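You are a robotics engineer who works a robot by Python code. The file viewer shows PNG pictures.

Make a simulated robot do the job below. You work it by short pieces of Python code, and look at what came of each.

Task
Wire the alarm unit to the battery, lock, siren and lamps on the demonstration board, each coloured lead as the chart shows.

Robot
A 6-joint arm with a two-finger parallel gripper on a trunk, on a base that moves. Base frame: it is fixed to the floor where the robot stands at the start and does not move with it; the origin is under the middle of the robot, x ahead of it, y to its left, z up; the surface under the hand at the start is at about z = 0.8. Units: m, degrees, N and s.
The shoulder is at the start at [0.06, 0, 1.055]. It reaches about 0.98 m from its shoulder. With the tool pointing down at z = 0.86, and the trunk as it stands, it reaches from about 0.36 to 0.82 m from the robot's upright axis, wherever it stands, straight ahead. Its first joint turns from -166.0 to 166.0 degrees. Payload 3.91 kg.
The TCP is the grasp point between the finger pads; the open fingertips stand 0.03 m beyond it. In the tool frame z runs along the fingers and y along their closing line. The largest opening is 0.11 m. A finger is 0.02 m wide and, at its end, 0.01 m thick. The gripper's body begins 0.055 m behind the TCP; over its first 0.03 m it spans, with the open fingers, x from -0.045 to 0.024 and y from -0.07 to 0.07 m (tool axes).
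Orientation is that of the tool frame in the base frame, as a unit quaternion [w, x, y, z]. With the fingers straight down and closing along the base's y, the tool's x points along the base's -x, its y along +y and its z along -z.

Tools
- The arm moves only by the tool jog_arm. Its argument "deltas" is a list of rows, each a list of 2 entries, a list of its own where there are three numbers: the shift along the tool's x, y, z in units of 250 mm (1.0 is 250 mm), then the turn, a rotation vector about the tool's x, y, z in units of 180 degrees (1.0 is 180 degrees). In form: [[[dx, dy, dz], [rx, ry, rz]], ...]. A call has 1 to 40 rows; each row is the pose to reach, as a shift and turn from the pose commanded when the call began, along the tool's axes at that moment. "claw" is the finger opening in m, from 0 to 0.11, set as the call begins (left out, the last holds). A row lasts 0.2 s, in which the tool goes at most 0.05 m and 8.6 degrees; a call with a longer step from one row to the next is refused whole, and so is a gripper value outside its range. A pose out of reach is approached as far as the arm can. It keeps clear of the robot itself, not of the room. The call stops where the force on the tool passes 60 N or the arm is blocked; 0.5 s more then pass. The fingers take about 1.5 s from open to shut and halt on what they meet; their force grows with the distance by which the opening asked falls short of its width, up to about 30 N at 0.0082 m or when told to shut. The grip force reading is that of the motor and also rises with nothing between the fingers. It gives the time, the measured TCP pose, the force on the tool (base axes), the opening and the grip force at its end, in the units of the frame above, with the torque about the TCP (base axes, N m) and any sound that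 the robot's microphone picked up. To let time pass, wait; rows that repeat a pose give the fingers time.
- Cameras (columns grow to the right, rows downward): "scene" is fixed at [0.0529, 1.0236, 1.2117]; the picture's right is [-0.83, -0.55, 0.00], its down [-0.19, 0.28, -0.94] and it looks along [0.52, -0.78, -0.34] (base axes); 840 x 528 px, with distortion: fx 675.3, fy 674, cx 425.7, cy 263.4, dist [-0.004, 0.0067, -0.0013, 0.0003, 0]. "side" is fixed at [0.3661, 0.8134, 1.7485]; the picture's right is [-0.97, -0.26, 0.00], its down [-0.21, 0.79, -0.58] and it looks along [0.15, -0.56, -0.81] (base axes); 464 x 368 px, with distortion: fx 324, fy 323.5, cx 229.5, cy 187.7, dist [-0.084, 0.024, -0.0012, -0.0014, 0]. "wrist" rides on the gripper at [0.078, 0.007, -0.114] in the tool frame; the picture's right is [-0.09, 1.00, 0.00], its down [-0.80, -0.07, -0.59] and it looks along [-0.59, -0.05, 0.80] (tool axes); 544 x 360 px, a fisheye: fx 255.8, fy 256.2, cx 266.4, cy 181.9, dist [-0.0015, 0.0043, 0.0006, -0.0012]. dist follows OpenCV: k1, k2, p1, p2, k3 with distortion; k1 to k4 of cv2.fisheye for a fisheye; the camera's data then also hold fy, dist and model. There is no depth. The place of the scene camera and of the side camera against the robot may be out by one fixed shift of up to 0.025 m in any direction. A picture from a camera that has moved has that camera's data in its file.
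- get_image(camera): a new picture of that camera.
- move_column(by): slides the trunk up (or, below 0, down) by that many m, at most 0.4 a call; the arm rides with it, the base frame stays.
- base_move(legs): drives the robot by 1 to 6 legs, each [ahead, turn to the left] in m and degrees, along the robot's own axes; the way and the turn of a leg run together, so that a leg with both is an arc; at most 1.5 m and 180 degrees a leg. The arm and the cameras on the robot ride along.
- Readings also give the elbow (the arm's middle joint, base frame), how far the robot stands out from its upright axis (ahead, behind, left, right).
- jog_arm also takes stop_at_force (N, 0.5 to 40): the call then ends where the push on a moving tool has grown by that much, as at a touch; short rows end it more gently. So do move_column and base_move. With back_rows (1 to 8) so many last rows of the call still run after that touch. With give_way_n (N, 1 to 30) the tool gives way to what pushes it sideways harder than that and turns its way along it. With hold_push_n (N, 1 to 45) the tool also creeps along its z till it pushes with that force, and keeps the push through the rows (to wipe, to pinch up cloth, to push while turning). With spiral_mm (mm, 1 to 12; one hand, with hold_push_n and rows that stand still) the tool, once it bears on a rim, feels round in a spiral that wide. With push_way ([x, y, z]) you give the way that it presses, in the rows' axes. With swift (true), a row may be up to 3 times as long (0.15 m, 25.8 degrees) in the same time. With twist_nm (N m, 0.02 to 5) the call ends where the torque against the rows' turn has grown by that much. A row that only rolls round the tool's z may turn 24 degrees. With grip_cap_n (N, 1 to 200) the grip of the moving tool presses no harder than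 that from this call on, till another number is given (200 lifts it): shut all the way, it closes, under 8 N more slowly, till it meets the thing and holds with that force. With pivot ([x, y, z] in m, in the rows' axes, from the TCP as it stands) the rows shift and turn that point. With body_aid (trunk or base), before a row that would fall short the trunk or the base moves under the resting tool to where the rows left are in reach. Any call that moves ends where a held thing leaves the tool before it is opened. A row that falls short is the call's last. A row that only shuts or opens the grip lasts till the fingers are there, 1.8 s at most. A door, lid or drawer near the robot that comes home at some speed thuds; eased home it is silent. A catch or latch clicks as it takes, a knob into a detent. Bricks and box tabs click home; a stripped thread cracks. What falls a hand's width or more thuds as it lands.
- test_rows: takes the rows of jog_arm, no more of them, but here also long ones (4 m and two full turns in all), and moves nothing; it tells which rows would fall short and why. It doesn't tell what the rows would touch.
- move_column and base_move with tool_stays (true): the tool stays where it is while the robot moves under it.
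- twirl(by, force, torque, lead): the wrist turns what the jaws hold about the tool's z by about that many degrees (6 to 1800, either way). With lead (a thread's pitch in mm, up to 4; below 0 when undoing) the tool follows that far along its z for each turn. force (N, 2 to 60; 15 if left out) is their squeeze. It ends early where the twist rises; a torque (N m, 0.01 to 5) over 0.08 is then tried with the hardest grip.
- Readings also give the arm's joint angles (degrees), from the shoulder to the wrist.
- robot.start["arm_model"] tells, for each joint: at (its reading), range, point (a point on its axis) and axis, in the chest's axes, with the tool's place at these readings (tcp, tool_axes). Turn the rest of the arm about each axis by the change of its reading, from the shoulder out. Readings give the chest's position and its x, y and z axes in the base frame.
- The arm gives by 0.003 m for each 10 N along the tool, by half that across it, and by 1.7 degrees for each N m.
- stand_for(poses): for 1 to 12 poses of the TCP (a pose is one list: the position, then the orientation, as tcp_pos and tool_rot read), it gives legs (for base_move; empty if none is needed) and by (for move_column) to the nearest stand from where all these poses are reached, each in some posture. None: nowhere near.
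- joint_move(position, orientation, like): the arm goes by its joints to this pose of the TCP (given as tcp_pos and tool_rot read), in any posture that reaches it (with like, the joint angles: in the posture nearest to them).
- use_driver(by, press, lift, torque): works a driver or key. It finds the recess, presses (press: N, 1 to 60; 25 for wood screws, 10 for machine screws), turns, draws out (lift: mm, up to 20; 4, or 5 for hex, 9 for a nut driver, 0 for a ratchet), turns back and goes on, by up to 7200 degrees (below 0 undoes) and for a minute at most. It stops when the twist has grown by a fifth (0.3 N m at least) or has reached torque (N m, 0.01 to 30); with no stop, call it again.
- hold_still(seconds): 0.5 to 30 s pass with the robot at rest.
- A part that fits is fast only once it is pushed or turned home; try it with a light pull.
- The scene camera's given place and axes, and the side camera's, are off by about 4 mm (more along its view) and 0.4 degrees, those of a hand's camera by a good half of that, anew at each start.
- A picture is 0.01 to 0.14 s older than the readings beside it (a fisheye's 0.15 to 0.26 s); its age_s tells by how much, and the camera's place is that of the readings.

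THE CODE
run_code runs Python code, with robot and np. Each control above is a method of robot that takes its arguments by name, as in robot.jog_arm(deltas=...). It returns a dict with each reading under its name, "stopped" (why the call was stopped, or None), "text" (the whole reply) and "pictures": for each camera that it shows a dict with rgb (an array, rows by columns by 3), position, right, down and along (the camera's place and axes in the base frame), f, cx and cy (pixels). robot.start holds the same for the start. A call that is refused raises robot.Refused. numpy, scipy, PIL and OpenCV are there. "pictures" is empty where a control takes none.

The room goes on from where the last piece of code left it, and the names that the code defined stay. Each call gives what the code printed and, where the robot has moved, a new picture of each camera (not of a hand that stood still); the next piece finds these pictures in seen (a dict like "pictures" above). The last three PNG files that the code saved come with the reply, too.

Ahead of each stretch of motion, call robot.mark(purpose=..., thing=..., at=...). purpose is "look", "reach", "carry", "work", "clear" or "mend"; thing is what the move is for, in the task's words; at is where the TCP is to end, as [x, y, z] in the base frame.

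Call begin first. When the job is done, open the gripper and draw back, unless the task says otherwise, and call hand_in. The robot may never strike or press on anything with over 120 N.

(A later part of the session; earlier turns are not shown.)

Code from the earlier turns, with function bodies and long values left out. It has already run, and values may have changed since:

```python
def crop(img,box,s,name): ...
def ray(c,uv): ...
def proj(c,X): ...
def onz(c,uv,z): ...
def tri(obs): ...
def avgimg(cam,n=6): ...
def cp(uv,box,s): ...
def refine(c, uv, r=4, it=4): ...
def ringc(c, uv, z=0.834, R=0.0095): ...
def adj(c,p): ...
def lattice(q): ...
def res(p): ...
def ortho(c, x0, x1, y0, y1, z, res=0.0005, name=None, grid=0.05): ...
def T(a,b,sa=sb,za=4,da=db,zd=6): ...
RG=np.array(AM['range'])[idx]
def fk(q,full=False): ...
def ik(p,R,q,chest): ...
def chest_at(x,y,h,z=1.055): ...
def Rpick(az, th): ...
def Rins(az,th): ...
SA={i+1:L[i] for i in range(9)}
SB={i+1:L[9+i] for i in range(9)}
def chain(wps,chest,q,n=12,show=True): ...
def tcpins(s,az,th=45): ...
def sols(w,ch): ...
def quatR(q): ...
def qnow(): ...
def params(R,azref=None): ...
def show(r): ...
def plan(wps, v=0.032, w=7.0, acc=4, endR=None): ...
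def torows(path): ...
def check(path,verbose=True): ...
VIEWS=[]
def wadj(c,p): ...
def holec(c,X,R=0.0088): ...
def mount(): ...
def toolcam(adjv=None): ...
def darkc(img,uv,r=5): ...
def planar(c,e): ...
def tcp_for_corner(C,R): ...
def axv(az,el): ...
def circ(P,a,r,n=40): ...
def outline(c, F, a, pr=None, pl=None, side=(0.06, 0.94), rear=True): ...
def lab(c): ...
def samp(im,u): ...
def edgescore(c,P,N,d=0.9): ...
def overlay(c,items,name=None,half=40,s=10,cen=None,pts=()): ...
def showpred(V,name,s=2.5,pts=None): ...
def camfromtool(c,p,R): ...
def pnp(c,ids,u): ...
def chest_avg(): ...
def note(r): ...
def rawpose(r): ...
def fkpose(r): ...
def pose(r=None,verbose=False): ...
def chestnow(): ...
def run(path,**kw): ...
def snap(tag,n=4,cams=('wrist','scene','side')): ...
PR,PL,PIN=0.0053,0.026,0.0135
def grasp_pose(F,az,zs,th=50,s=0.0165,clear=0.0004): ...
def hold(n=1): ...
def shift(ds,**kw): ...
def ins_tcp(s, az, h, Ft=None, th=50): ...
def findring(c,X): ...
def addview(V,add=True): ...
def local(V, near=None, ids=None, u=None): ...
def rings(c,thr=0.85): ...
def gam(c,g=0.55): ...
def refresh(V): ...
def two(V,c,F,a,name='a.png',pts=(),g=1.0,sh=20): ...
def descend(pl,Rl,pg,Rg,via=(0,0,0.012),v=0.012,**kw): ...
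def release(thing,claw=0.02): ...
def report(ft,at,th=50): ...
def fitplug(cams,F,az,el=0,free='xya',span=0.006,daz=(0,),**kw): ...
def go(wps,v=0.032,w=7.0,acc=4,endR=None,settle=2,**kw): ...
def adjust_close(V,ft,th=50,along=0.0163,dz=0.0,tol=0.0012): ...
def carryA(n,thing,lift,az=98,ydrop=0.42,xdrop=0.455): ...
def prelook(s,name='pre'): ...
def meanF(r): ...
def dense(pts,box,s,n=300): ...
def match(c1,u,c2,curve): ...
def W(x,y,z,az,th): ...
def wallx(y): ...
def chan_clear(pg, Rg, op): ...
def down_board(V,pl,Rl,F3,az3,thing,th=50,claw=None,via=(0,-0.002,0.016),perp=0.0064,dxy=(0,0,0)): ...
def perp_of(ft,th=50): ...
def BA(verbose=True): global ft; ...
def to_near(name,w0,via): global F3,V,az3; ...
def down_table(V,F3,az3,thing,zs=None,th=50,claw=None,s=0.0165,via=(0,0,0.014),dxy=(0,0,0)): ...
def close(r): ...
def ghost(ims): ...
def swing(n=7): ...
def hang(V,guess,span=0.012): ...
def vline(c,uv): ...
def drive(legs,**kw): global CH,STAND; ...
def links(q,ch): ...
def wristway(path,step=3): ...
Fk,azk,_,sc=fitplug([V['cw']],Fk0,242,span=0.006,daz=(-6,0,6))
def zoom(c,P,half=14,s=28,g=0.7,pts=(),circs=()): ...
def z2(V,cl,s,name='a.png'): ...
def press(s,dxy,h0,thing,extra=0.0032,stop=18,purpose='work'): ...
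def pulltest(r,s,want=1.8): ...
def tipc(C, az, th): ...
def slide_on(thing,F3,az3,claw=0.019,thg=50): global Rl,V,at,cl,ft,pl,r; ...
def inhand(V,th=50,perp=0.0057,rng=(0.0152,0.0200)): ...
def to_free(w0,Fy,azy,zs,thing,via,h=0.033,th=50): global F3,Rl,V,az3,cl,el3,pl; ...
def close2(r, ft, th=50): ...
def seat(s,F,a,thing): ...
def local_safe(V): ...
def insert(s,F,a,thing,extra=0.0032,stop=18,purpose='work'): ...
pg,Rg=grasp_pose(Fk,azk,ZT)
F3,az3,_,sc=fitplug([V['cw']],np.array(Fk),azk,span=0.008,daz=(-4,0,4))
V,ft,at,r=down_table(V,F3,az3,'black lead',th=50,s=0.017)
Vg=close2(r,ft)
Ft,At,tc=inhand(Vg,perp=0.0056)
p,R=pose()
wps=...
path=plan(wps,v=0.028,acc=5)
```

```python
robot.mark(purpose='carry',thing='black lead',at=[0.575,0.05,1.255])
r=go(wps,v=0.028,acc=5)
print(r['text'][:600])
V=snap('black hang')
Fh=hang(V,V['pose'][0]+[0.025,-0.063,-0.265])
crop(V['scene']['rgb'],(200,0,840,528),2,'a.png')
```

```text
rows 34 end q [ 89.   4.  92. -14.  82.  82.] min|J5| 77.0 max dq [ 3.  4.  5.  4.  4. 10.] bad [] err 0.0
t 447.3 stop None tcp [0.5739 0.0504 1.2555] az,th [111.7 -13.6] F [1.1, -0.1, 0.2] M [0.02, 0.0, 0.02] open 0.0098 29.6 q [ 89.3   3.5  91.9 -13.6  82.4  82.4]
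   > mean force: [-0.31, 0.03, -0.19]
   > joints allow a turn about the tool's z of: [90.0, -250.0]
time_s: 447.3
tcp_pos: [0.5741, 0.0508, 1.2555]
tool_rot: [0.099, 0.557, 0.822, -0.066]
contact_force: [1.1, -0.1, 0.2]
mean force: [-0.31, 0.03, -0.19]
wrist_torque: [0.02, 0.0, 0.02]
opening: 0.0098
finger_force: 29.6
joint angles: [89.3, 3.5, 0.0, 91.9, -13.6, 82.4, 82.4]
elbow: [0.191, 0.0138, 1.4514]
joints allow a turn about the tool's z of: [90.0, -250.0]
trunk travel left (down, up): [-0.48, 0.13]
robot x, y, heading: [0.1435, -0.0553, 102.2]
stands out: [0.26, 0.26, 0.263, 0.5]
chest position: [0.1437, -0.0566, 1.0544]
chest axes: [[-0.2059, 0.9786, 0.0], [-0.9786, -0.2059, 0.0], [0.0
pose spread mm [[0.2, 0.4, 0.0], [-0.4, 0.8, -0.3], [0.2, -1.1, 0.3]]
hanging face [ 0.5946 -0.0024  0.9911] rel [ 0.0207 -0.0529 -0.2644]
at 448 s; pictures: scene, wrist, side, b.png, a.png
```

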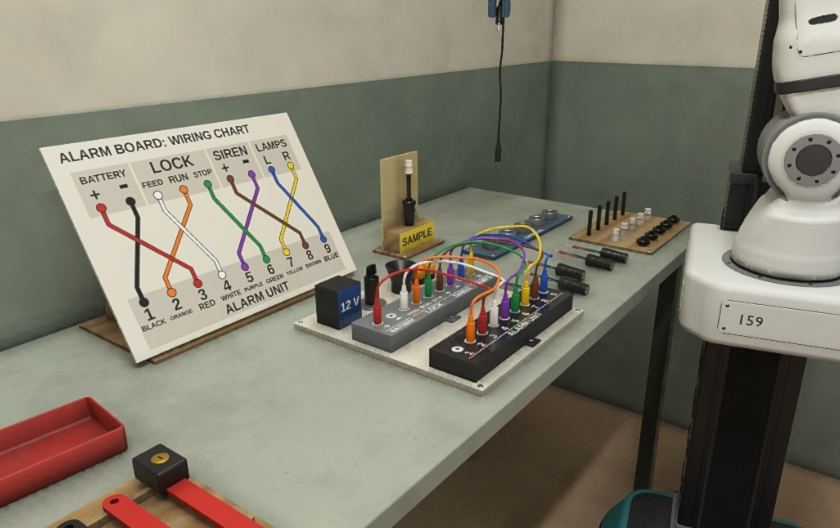

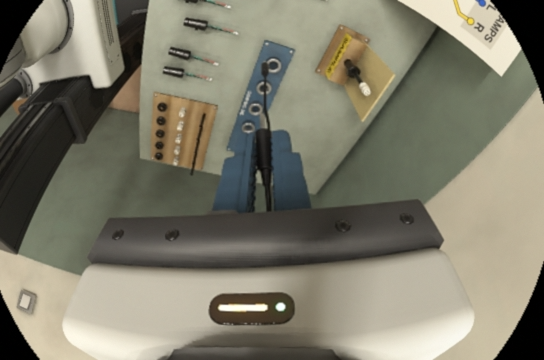

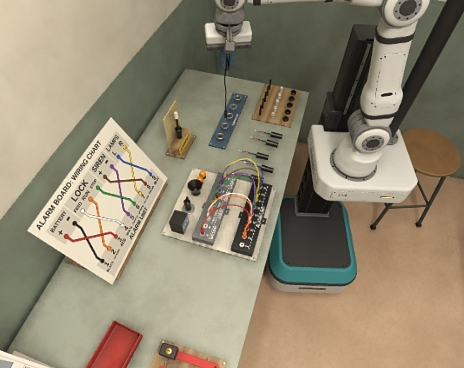

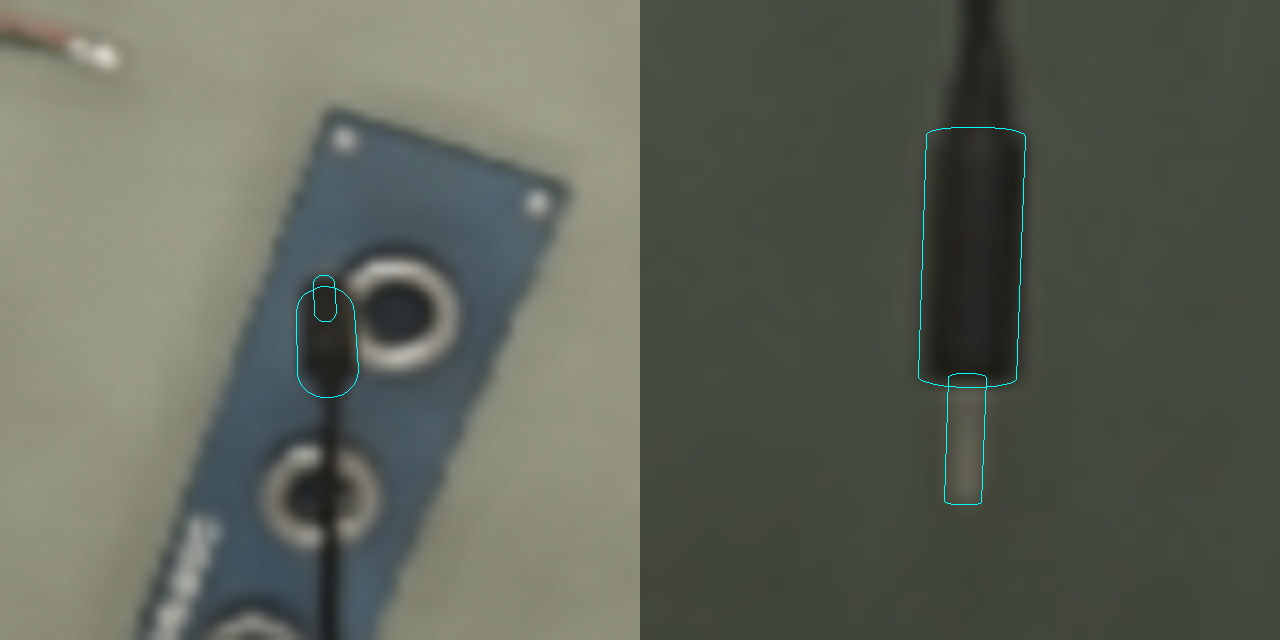

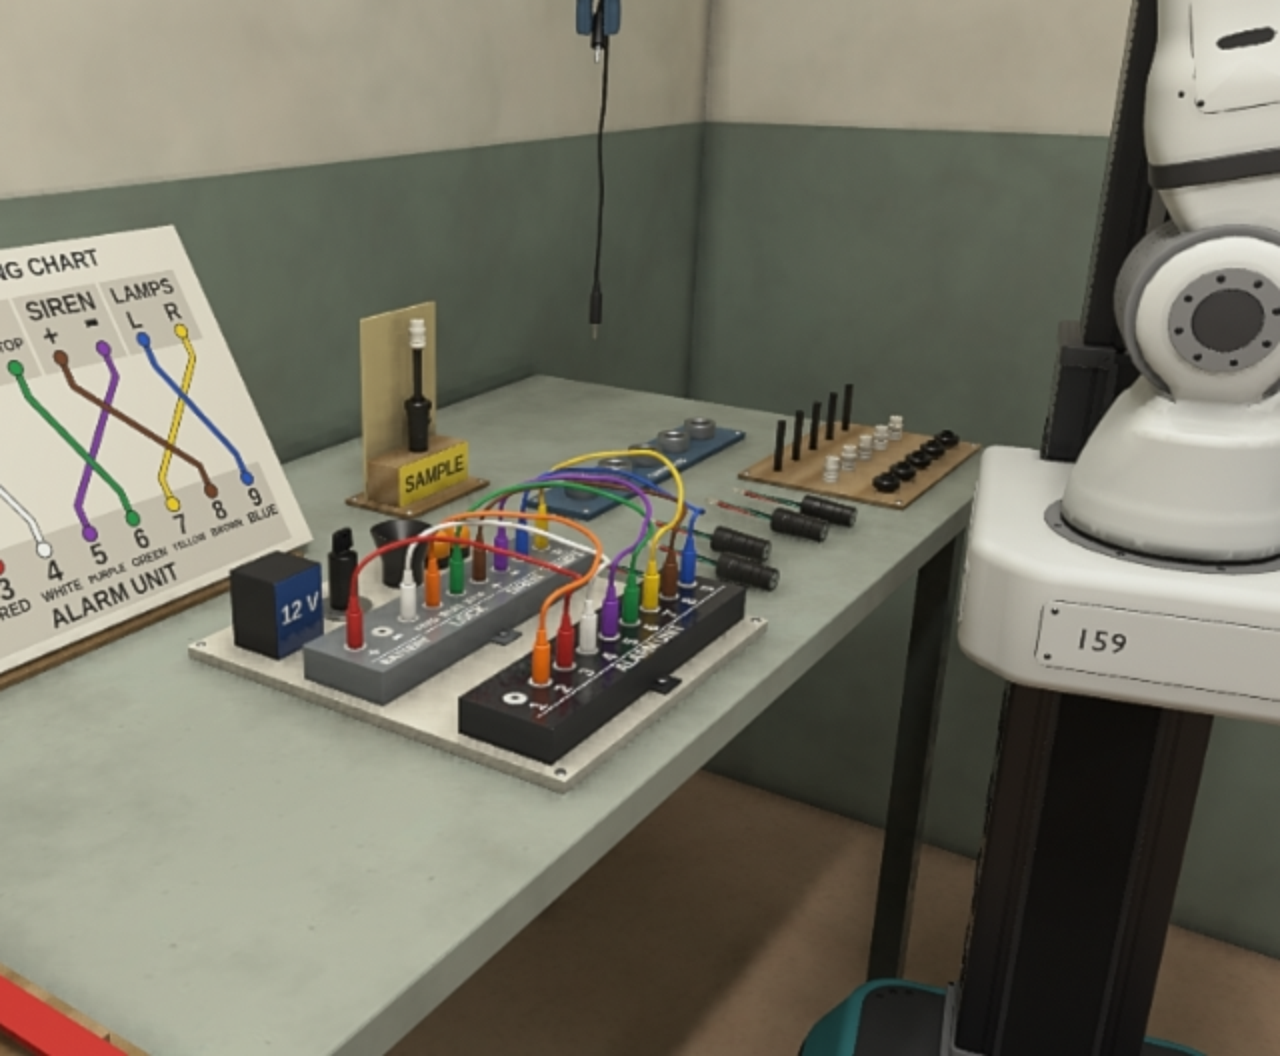

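```python
robot.mark(purpose='carry',thing='black lead',at=[0.49,0.44,1.255])
r=drive([[0.40,0]])
print(r['tcp_pos'],r['tool_rot'],r['stopped'])
print(SA[1],SA[2],SB[1],SB[2],SB[3],PIN)
```

```text
t 450.9 stop None tcp [0.4891 0.4514 1.255 ] az,th [111.8 -14.1] F [-0.1, 1.1, -0.3] M [0.01, 0.02, 0.02] open 0.0098 29.8 q [ 89.3   3.4  92.2 -14.   82.1  82.6]
[0.0552, 0.3469, 102.0] [0.0588, 0.3444, 1.055]
[0.4884, 0.452, 1.2546] [0.103, 0.556, 0.822, -0.067] None
[0.4415 0.377  0.8366] [0.4403 0.3481 0.8366] [0.5712 0.3713 0.8366] [0.57   0.3424 0.8366] [0.5687 0.3135 0.8366] 0.0135
at 451 s; pictures: scene, wrist, side
```

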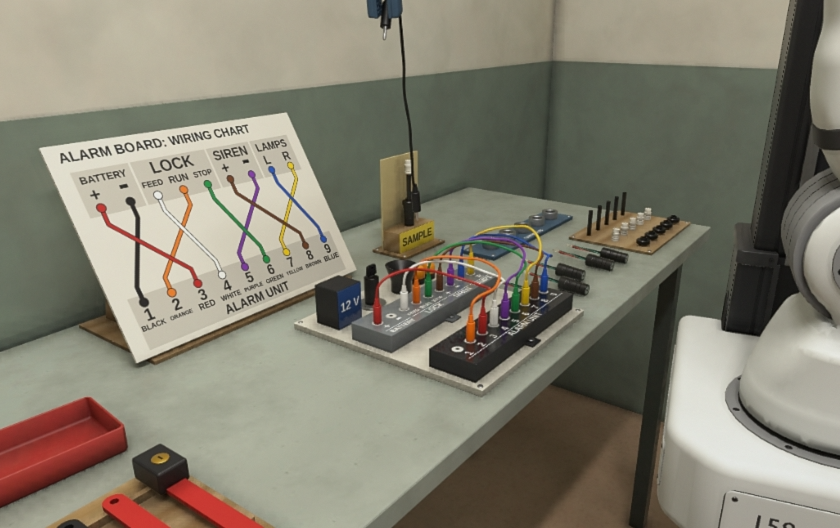

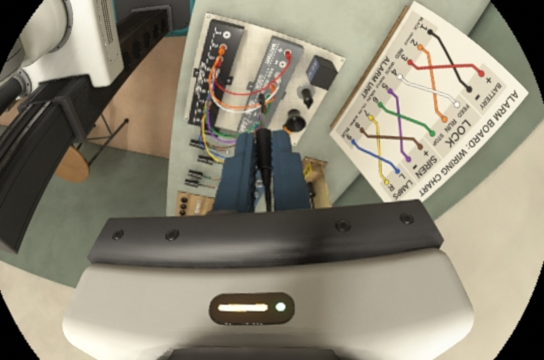

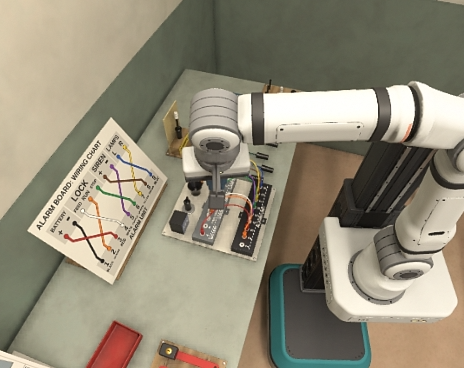

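```python
pre=ins_tcp(SA[1],98,0.009);print(pre)
hov=[0.478,0.665,1.10,112,-14]
lay=[[0.478,0.665,1.074,112,-14],[0.474,0.62,1.02,108,-22],[0.465,0.531,0.968,104,-32],[0.465,0.454,0.92,100,-38],[0.453,0.429,0.899,98,-40],pre]
path=plan([[0.486,0.53,1.225,112,-14],[0.48,0.63,1.15,112,-14],hov]+lay,v=0.024,acc=5);check(path)
```

```text
[  0.4389   0.3982   0.8924  98.     -40.    ]
rows 32 end q [ 83.  30. 130. -59.  47. 152.] min|J5| 47.0 max dq [2. 2. 3. 3. 3. 4.] bad [] err 0.0
at 451 s; pictures: none, as the robot has not moved
```

```python
ch=chestnow()
for azb in (8,12,16,20,24,28,35):
    for h in (0.009,-0.016):
        w=ins_tcp(SB[2],azb,h);print(azb,h,np.round(w,3),[np.round(q) for q in sols(w,ch)])
print(RG)
```

```text
8 0.009 [  0.591   0.345   0.892   8.    -40.   ] []
8 -0.016 [  0.591   0.345   0.867   8.    -40.   ] []
12 0.009 [  0.591   0.346   0.892  12.    -40.   ] [array([104.,  57.,  70.,  -9.,  92., 168.])]
12 -0.016 [  0.591   0.346   0.867  12.    -40.   ] [array([104.,  59.,  70.,  -9.,  90., 169.])]
16 0.009 [  0.591   0.348   0.892  16.    -40.   ] [array([104.,  56.,  71., -11.,  91., 166.])]
16 -0.016 [  0.591   0.348   0.867  16.    -40.   ] [array([104.,  59.,  71., -11.,  89., 167.])]
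20 0.009 [  0.59    0.349   0.892  20.    -40.   ] [array([103.,  56.,  72., -13.,  90., 164.])]
20 -0.016 [  0.59    0.349   0.867  20.    -40.   ] [array([103.,  58.,  72., -13.,  88., 164.])]
24 0.009 [  0.59    0.351   0.892  24.    -40.   ] [array([102.,  55.,  73., -15.,  89., 162.])]
24 -0.016 [  0.59    0.351   0.867  24.    -40.   ] [array([102.,  58.,  73., -15.,  87., 162.])]
28 0.009 [  0.589   0.352   0.892  28.    -40.   ] [array([101.,  55.,  74., -17.,  88., 159.])]
28 -0.016 [  0.589   0.352   0.867  28.    -40.   ] [array([101.,  57.,  74., -17.,  86., 160.])]
35 0.009 [  0.588   0.354   0.892  35.    -40.   ] [array([100.,  54.,  77., -20.,  85., 156.]), array([100.,  54.,  77., 160., -85., -24.])]
35 -0.016 [  0.588   0.354   0.867  35.    -40.   ] [array([100.,  56.,  77., -20.,  83., 157.]), array([100.,  56.,  77., 160., -83., -23.])]
[[-164.  164.]
 [ -84.  118.]
 [   2.  147.]
 [-164.  164.]
 [-115.  115.]
 [-172.  172.]]
at 451 s; pictures: none, as the robot has not moved
```

```python
robot.mark(purpose='carry',thing='black lead',at=hov[:3])
r=go([[0.486,0.54,1.228,112,-14],[0.48,0.635,1.155,112,-14],hov],v=0.024,acc=6)
fr=swing()
V=snap('black hover')
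Fh=hang(V,V['pose'][0]+[0.021,-0.055,-0.265])
```

```text
rows 20 end q [ 65.  19.  96. -15.  69. 110.] min|J5| 69.0 max dq [2. 1. 1. 0. 2. 2.] bad [] err 0.0
t 455.2 stop None tcp [0.4777 0.6651 1.1   ] az,th [111.8 -14.1] F [0.3, -0.2, -0.2] M [-0.01, -0.01, 0.01] open 0.0098 30.2 q [ 65.1  18.7  96.6 -14.6  68.9 110.9]
   > mean force: [0.23, 0.08, -0.35]
   > joints allow a turn about the tool's z of: [60.0, -280.0]
pose spread mm [[-0.8, 0.2, -0.6], [-0.1, 0.1, -0.8], [1.0, -0.4, 1.3]]
hanging face [0.4993 0.6015 0.8358] rel [ 0.0216 -0.0635 -0.2642]
at 459 s; pictures: scene, wrist, side, a.png, b.png
```

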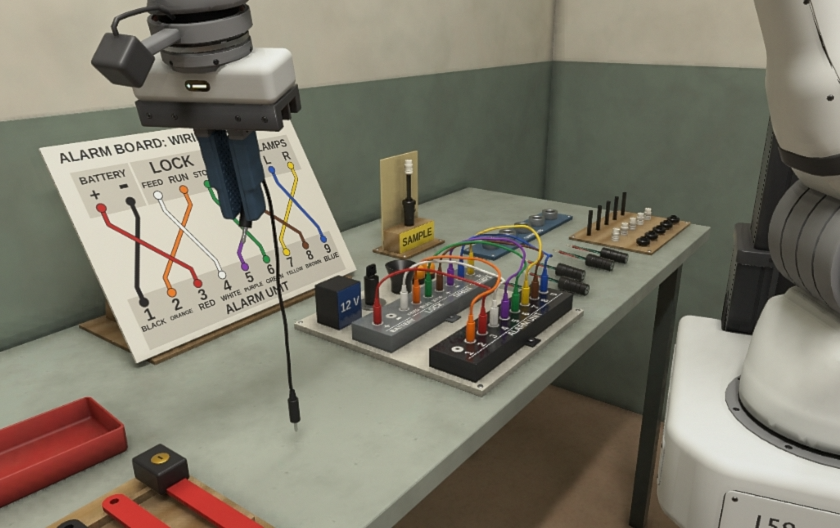

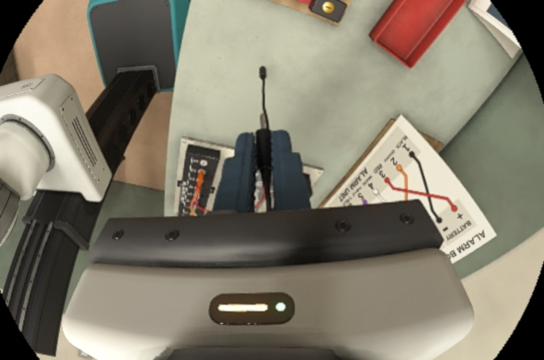

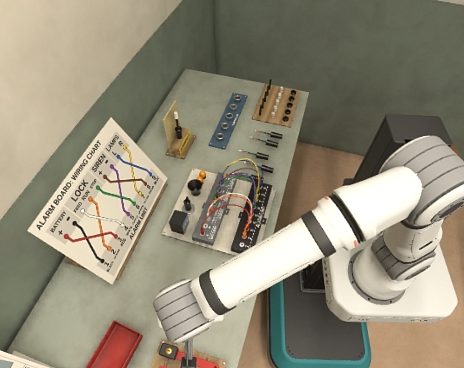

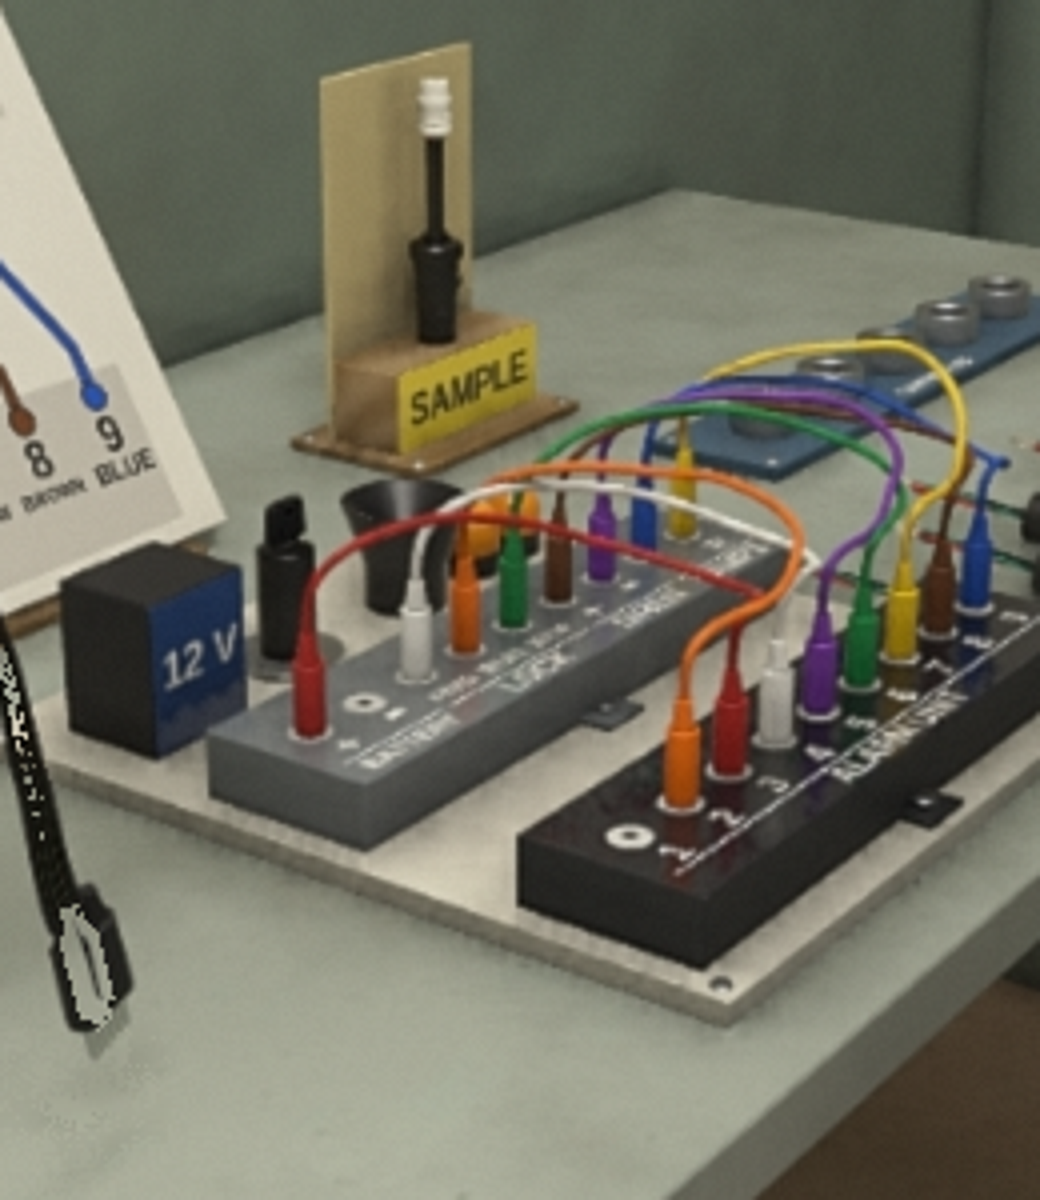

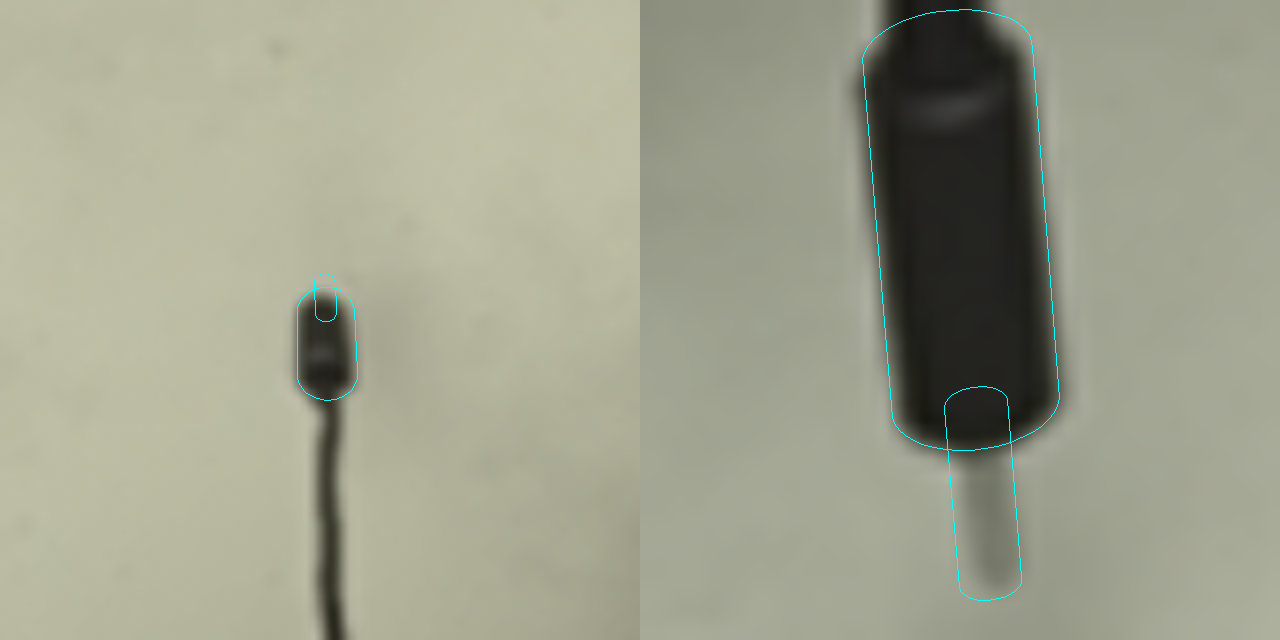

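```python
robot.mark(purpose='carry',thing='black lead',at=pre[:3].tolist())
r=go(lay,v=0.024,acc=5)
V,F,a=prelook(SA[1])
z2(V,local(V)[2],SA[1]+[0,0,0.008],'c.png')
```

```text
rows 23 end q [ 83.  30. 130. -59.  47. 152.] min|J5| 47.0 max dq [2. 2. 2. 3. 2. 4.] bad [] err 0.0
t 463.6 stop None tcp [0.4393 0.3977 0.893 ] az,th [ 98.1 -40. ] F [0.0, -0.3, 0.3] M [0.0, -0.01, 0.01] open 0.0098 29.5 q [ 83.3  29.7 130.  -59.2  47.4 152.2]
   > mean force: [0.11, 0.15, -0.06]
   > joints allow a turn about the tool's z of: [20.0, -320.0]
pose spread mm [[-1.3, 1.6, 0.2], [-0.3, 0.5, 0.0], [1.6, -2.0, -0.2]]
local corr mm [-0.22 -0.66  0.41] deg [-0.01  0.01 -0.02] n 2 res 0.03
socket-tip mm [ -0.1   1.1 -10. ] [-0.0036 -0.0003 -1.    ]
local corr mm [-0.22 -0.66  0.41] deg [-0.01  0.01 -0.02] n 2 res 0.03
at 464 s; pictures: scene, wrist, side, a.png, b.png, c.png
```

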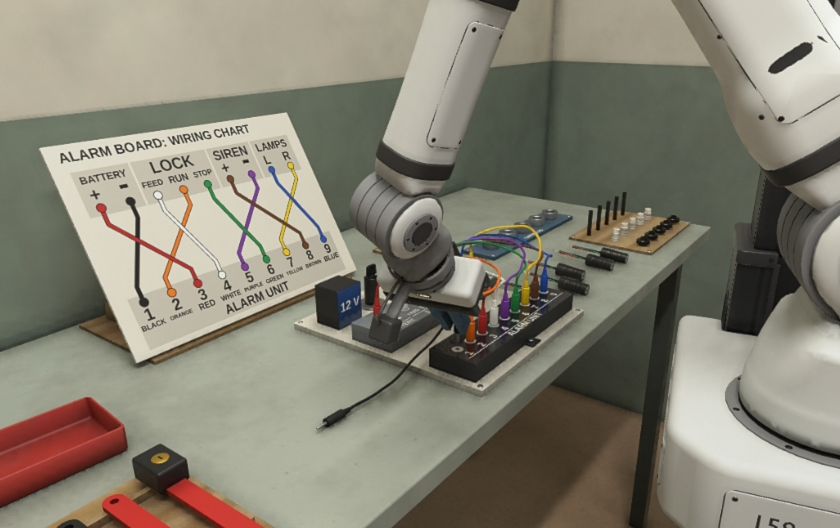

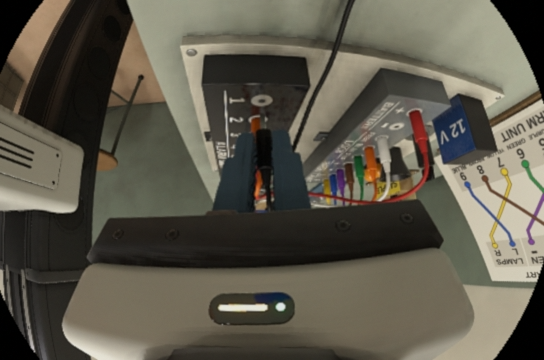

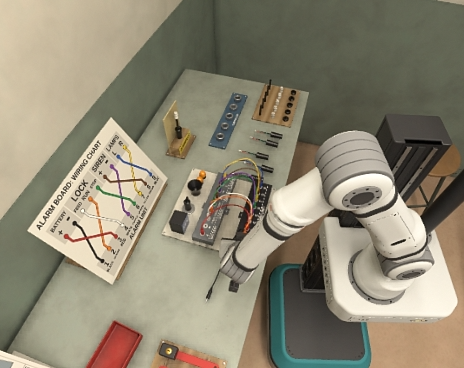

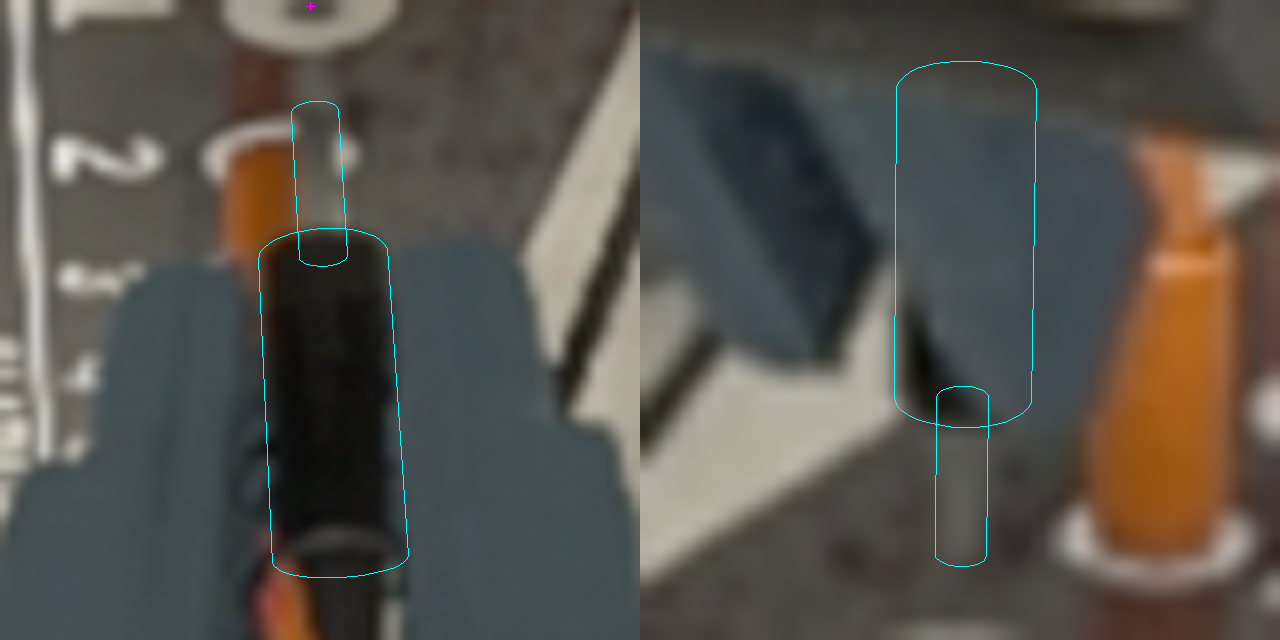

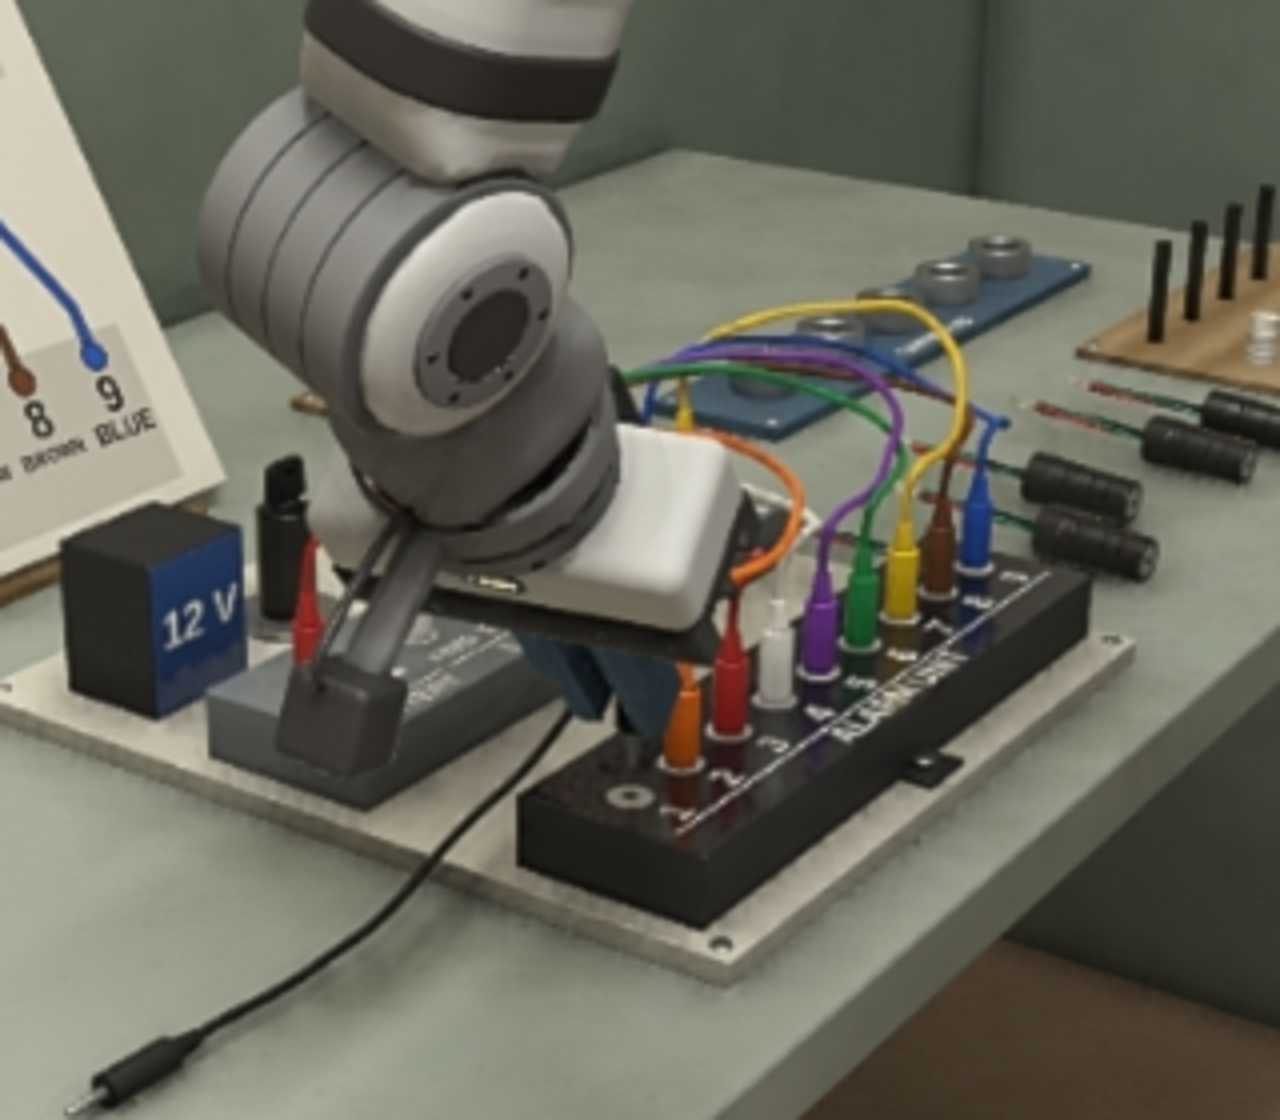

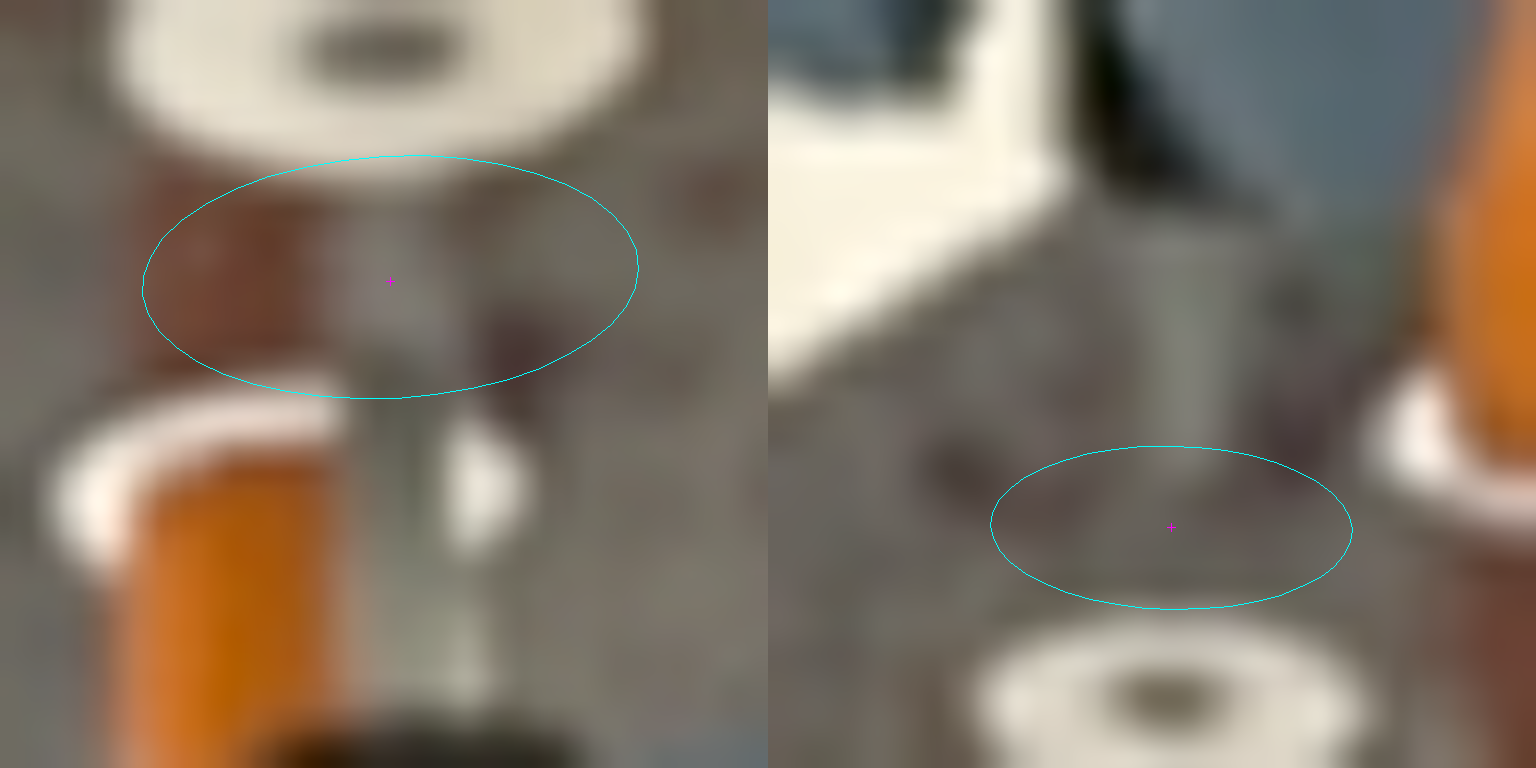

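```python
r=seat(SA[1],F+[-0.0001,0.0002,0],a,'black lead')
```

```text
t 466.0 stop None tcp [0.4386 0.3982 0.869 ] az,th [ 98.1 -40.7] F [-1.1, -2.3, 13.3] M [-0.33, 0.0, -0.03] open 0.0098 29.9 q [ 82.9  33.6 129.7 -62.1  46.4 156.8]
   > mean force: [-0.48, -1.43, 13.52]
   > joints allow a turn about the tool's z of: [10.0, -330.0]
   > heard: snap
pose spread mm [[-0.0, 1.3, 0.3], [-0.1, 0.5, -0.5], [0.1, -1.8, 0.2]]
no rings
face-socket mm [-0.3 -0.4 -0.6]
t 467.1 stop None tcp [0.4387 0.3981 0.8696] az,th [ 98.1 -40. ] F [-3.2, -0.5, -2.8] M [0.01, 0.06, -0.01] open 0.0098 30.0 q [ 83.2  33.3 129.7 -61.5  45.9 155.8]
   > mean force: [-2.53, -1.46, -2.64]
   > joints allow a turn about the tool's z of: [10.0, -320.0]
pose spread mm [[0.2, 1.0, -0.0], [-0.1, 0.3, -0.6], [-0.0, -1.3, 0.6]]
local corr mm [0.09 0.02 0.14] deg [-0.   -0.01  0.  ] n 1 res 0.01
face-socket mm [-0.3 -0.1 -0.2]
at 467 s; pictures: scene, wrist, side, a.png
```

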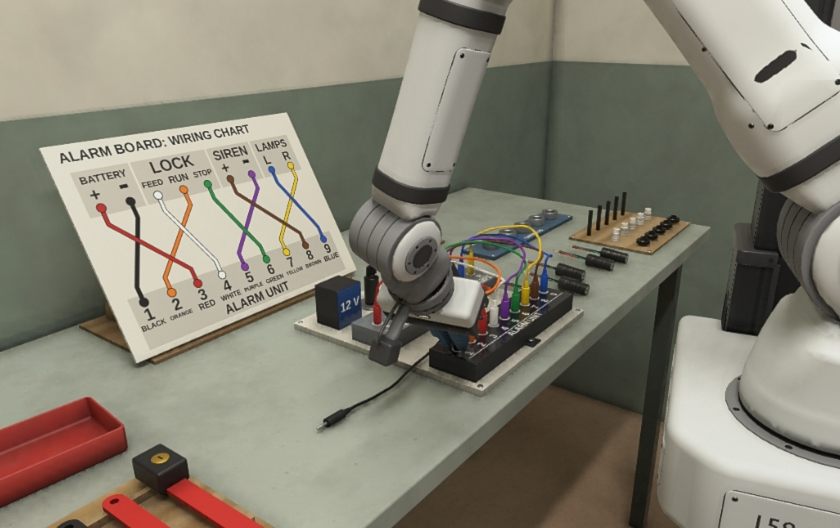

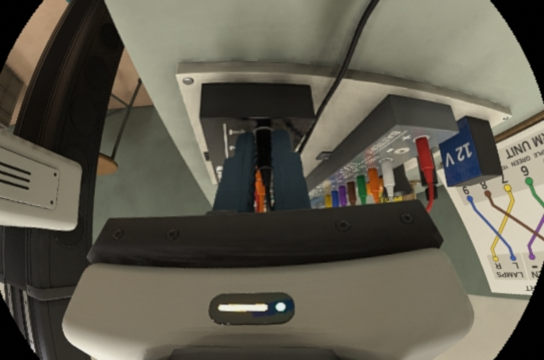

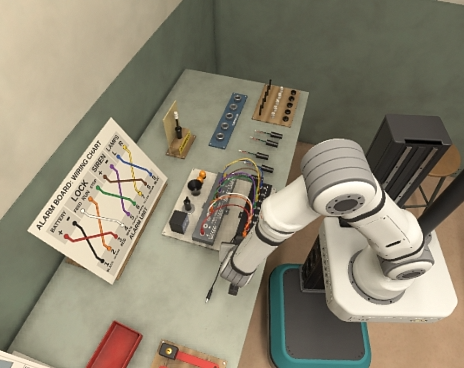

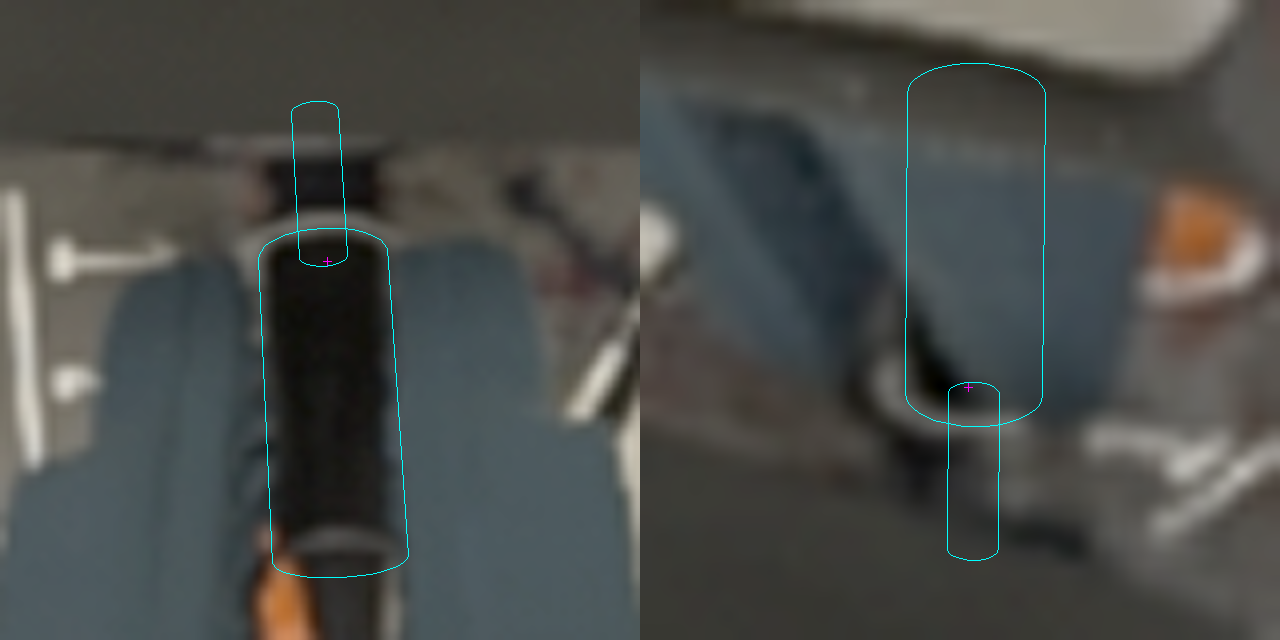

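```python
V=snap('black free')
g0=onz(V['S'],(326,422),0.8053);print(g0)
Fy,azy,el,sc=fitplug([V['S'],V['D']],g0,85,0,free='xya',daz=(-8,0,8));print(Fy,azy,sc)
two(V,V['D'],Fy,axv(azy,0))
# where does the red cable pass over BAT-?
Vh=[v for v in VIEWS if v['tag']=='black hover'][-1]
crop(Vh['scene']['rgb'],(350,240,520,350),8,'b.png')
crop(Vh['side']['rgb'],(180,170,270,260),12,'c.png')
```

```text
pose spread mm [[0.2, 1.0, -0.0], [-0.1, 0.3, -0.6], [-0.0, -1.3, 0.6]]
[0.5018 0.5545 0.8053]
[0.5005 0.5563 0.8053] 84.48966226522045 78.70935
at 467 s; pictures: a.png, b.png, c.png
```

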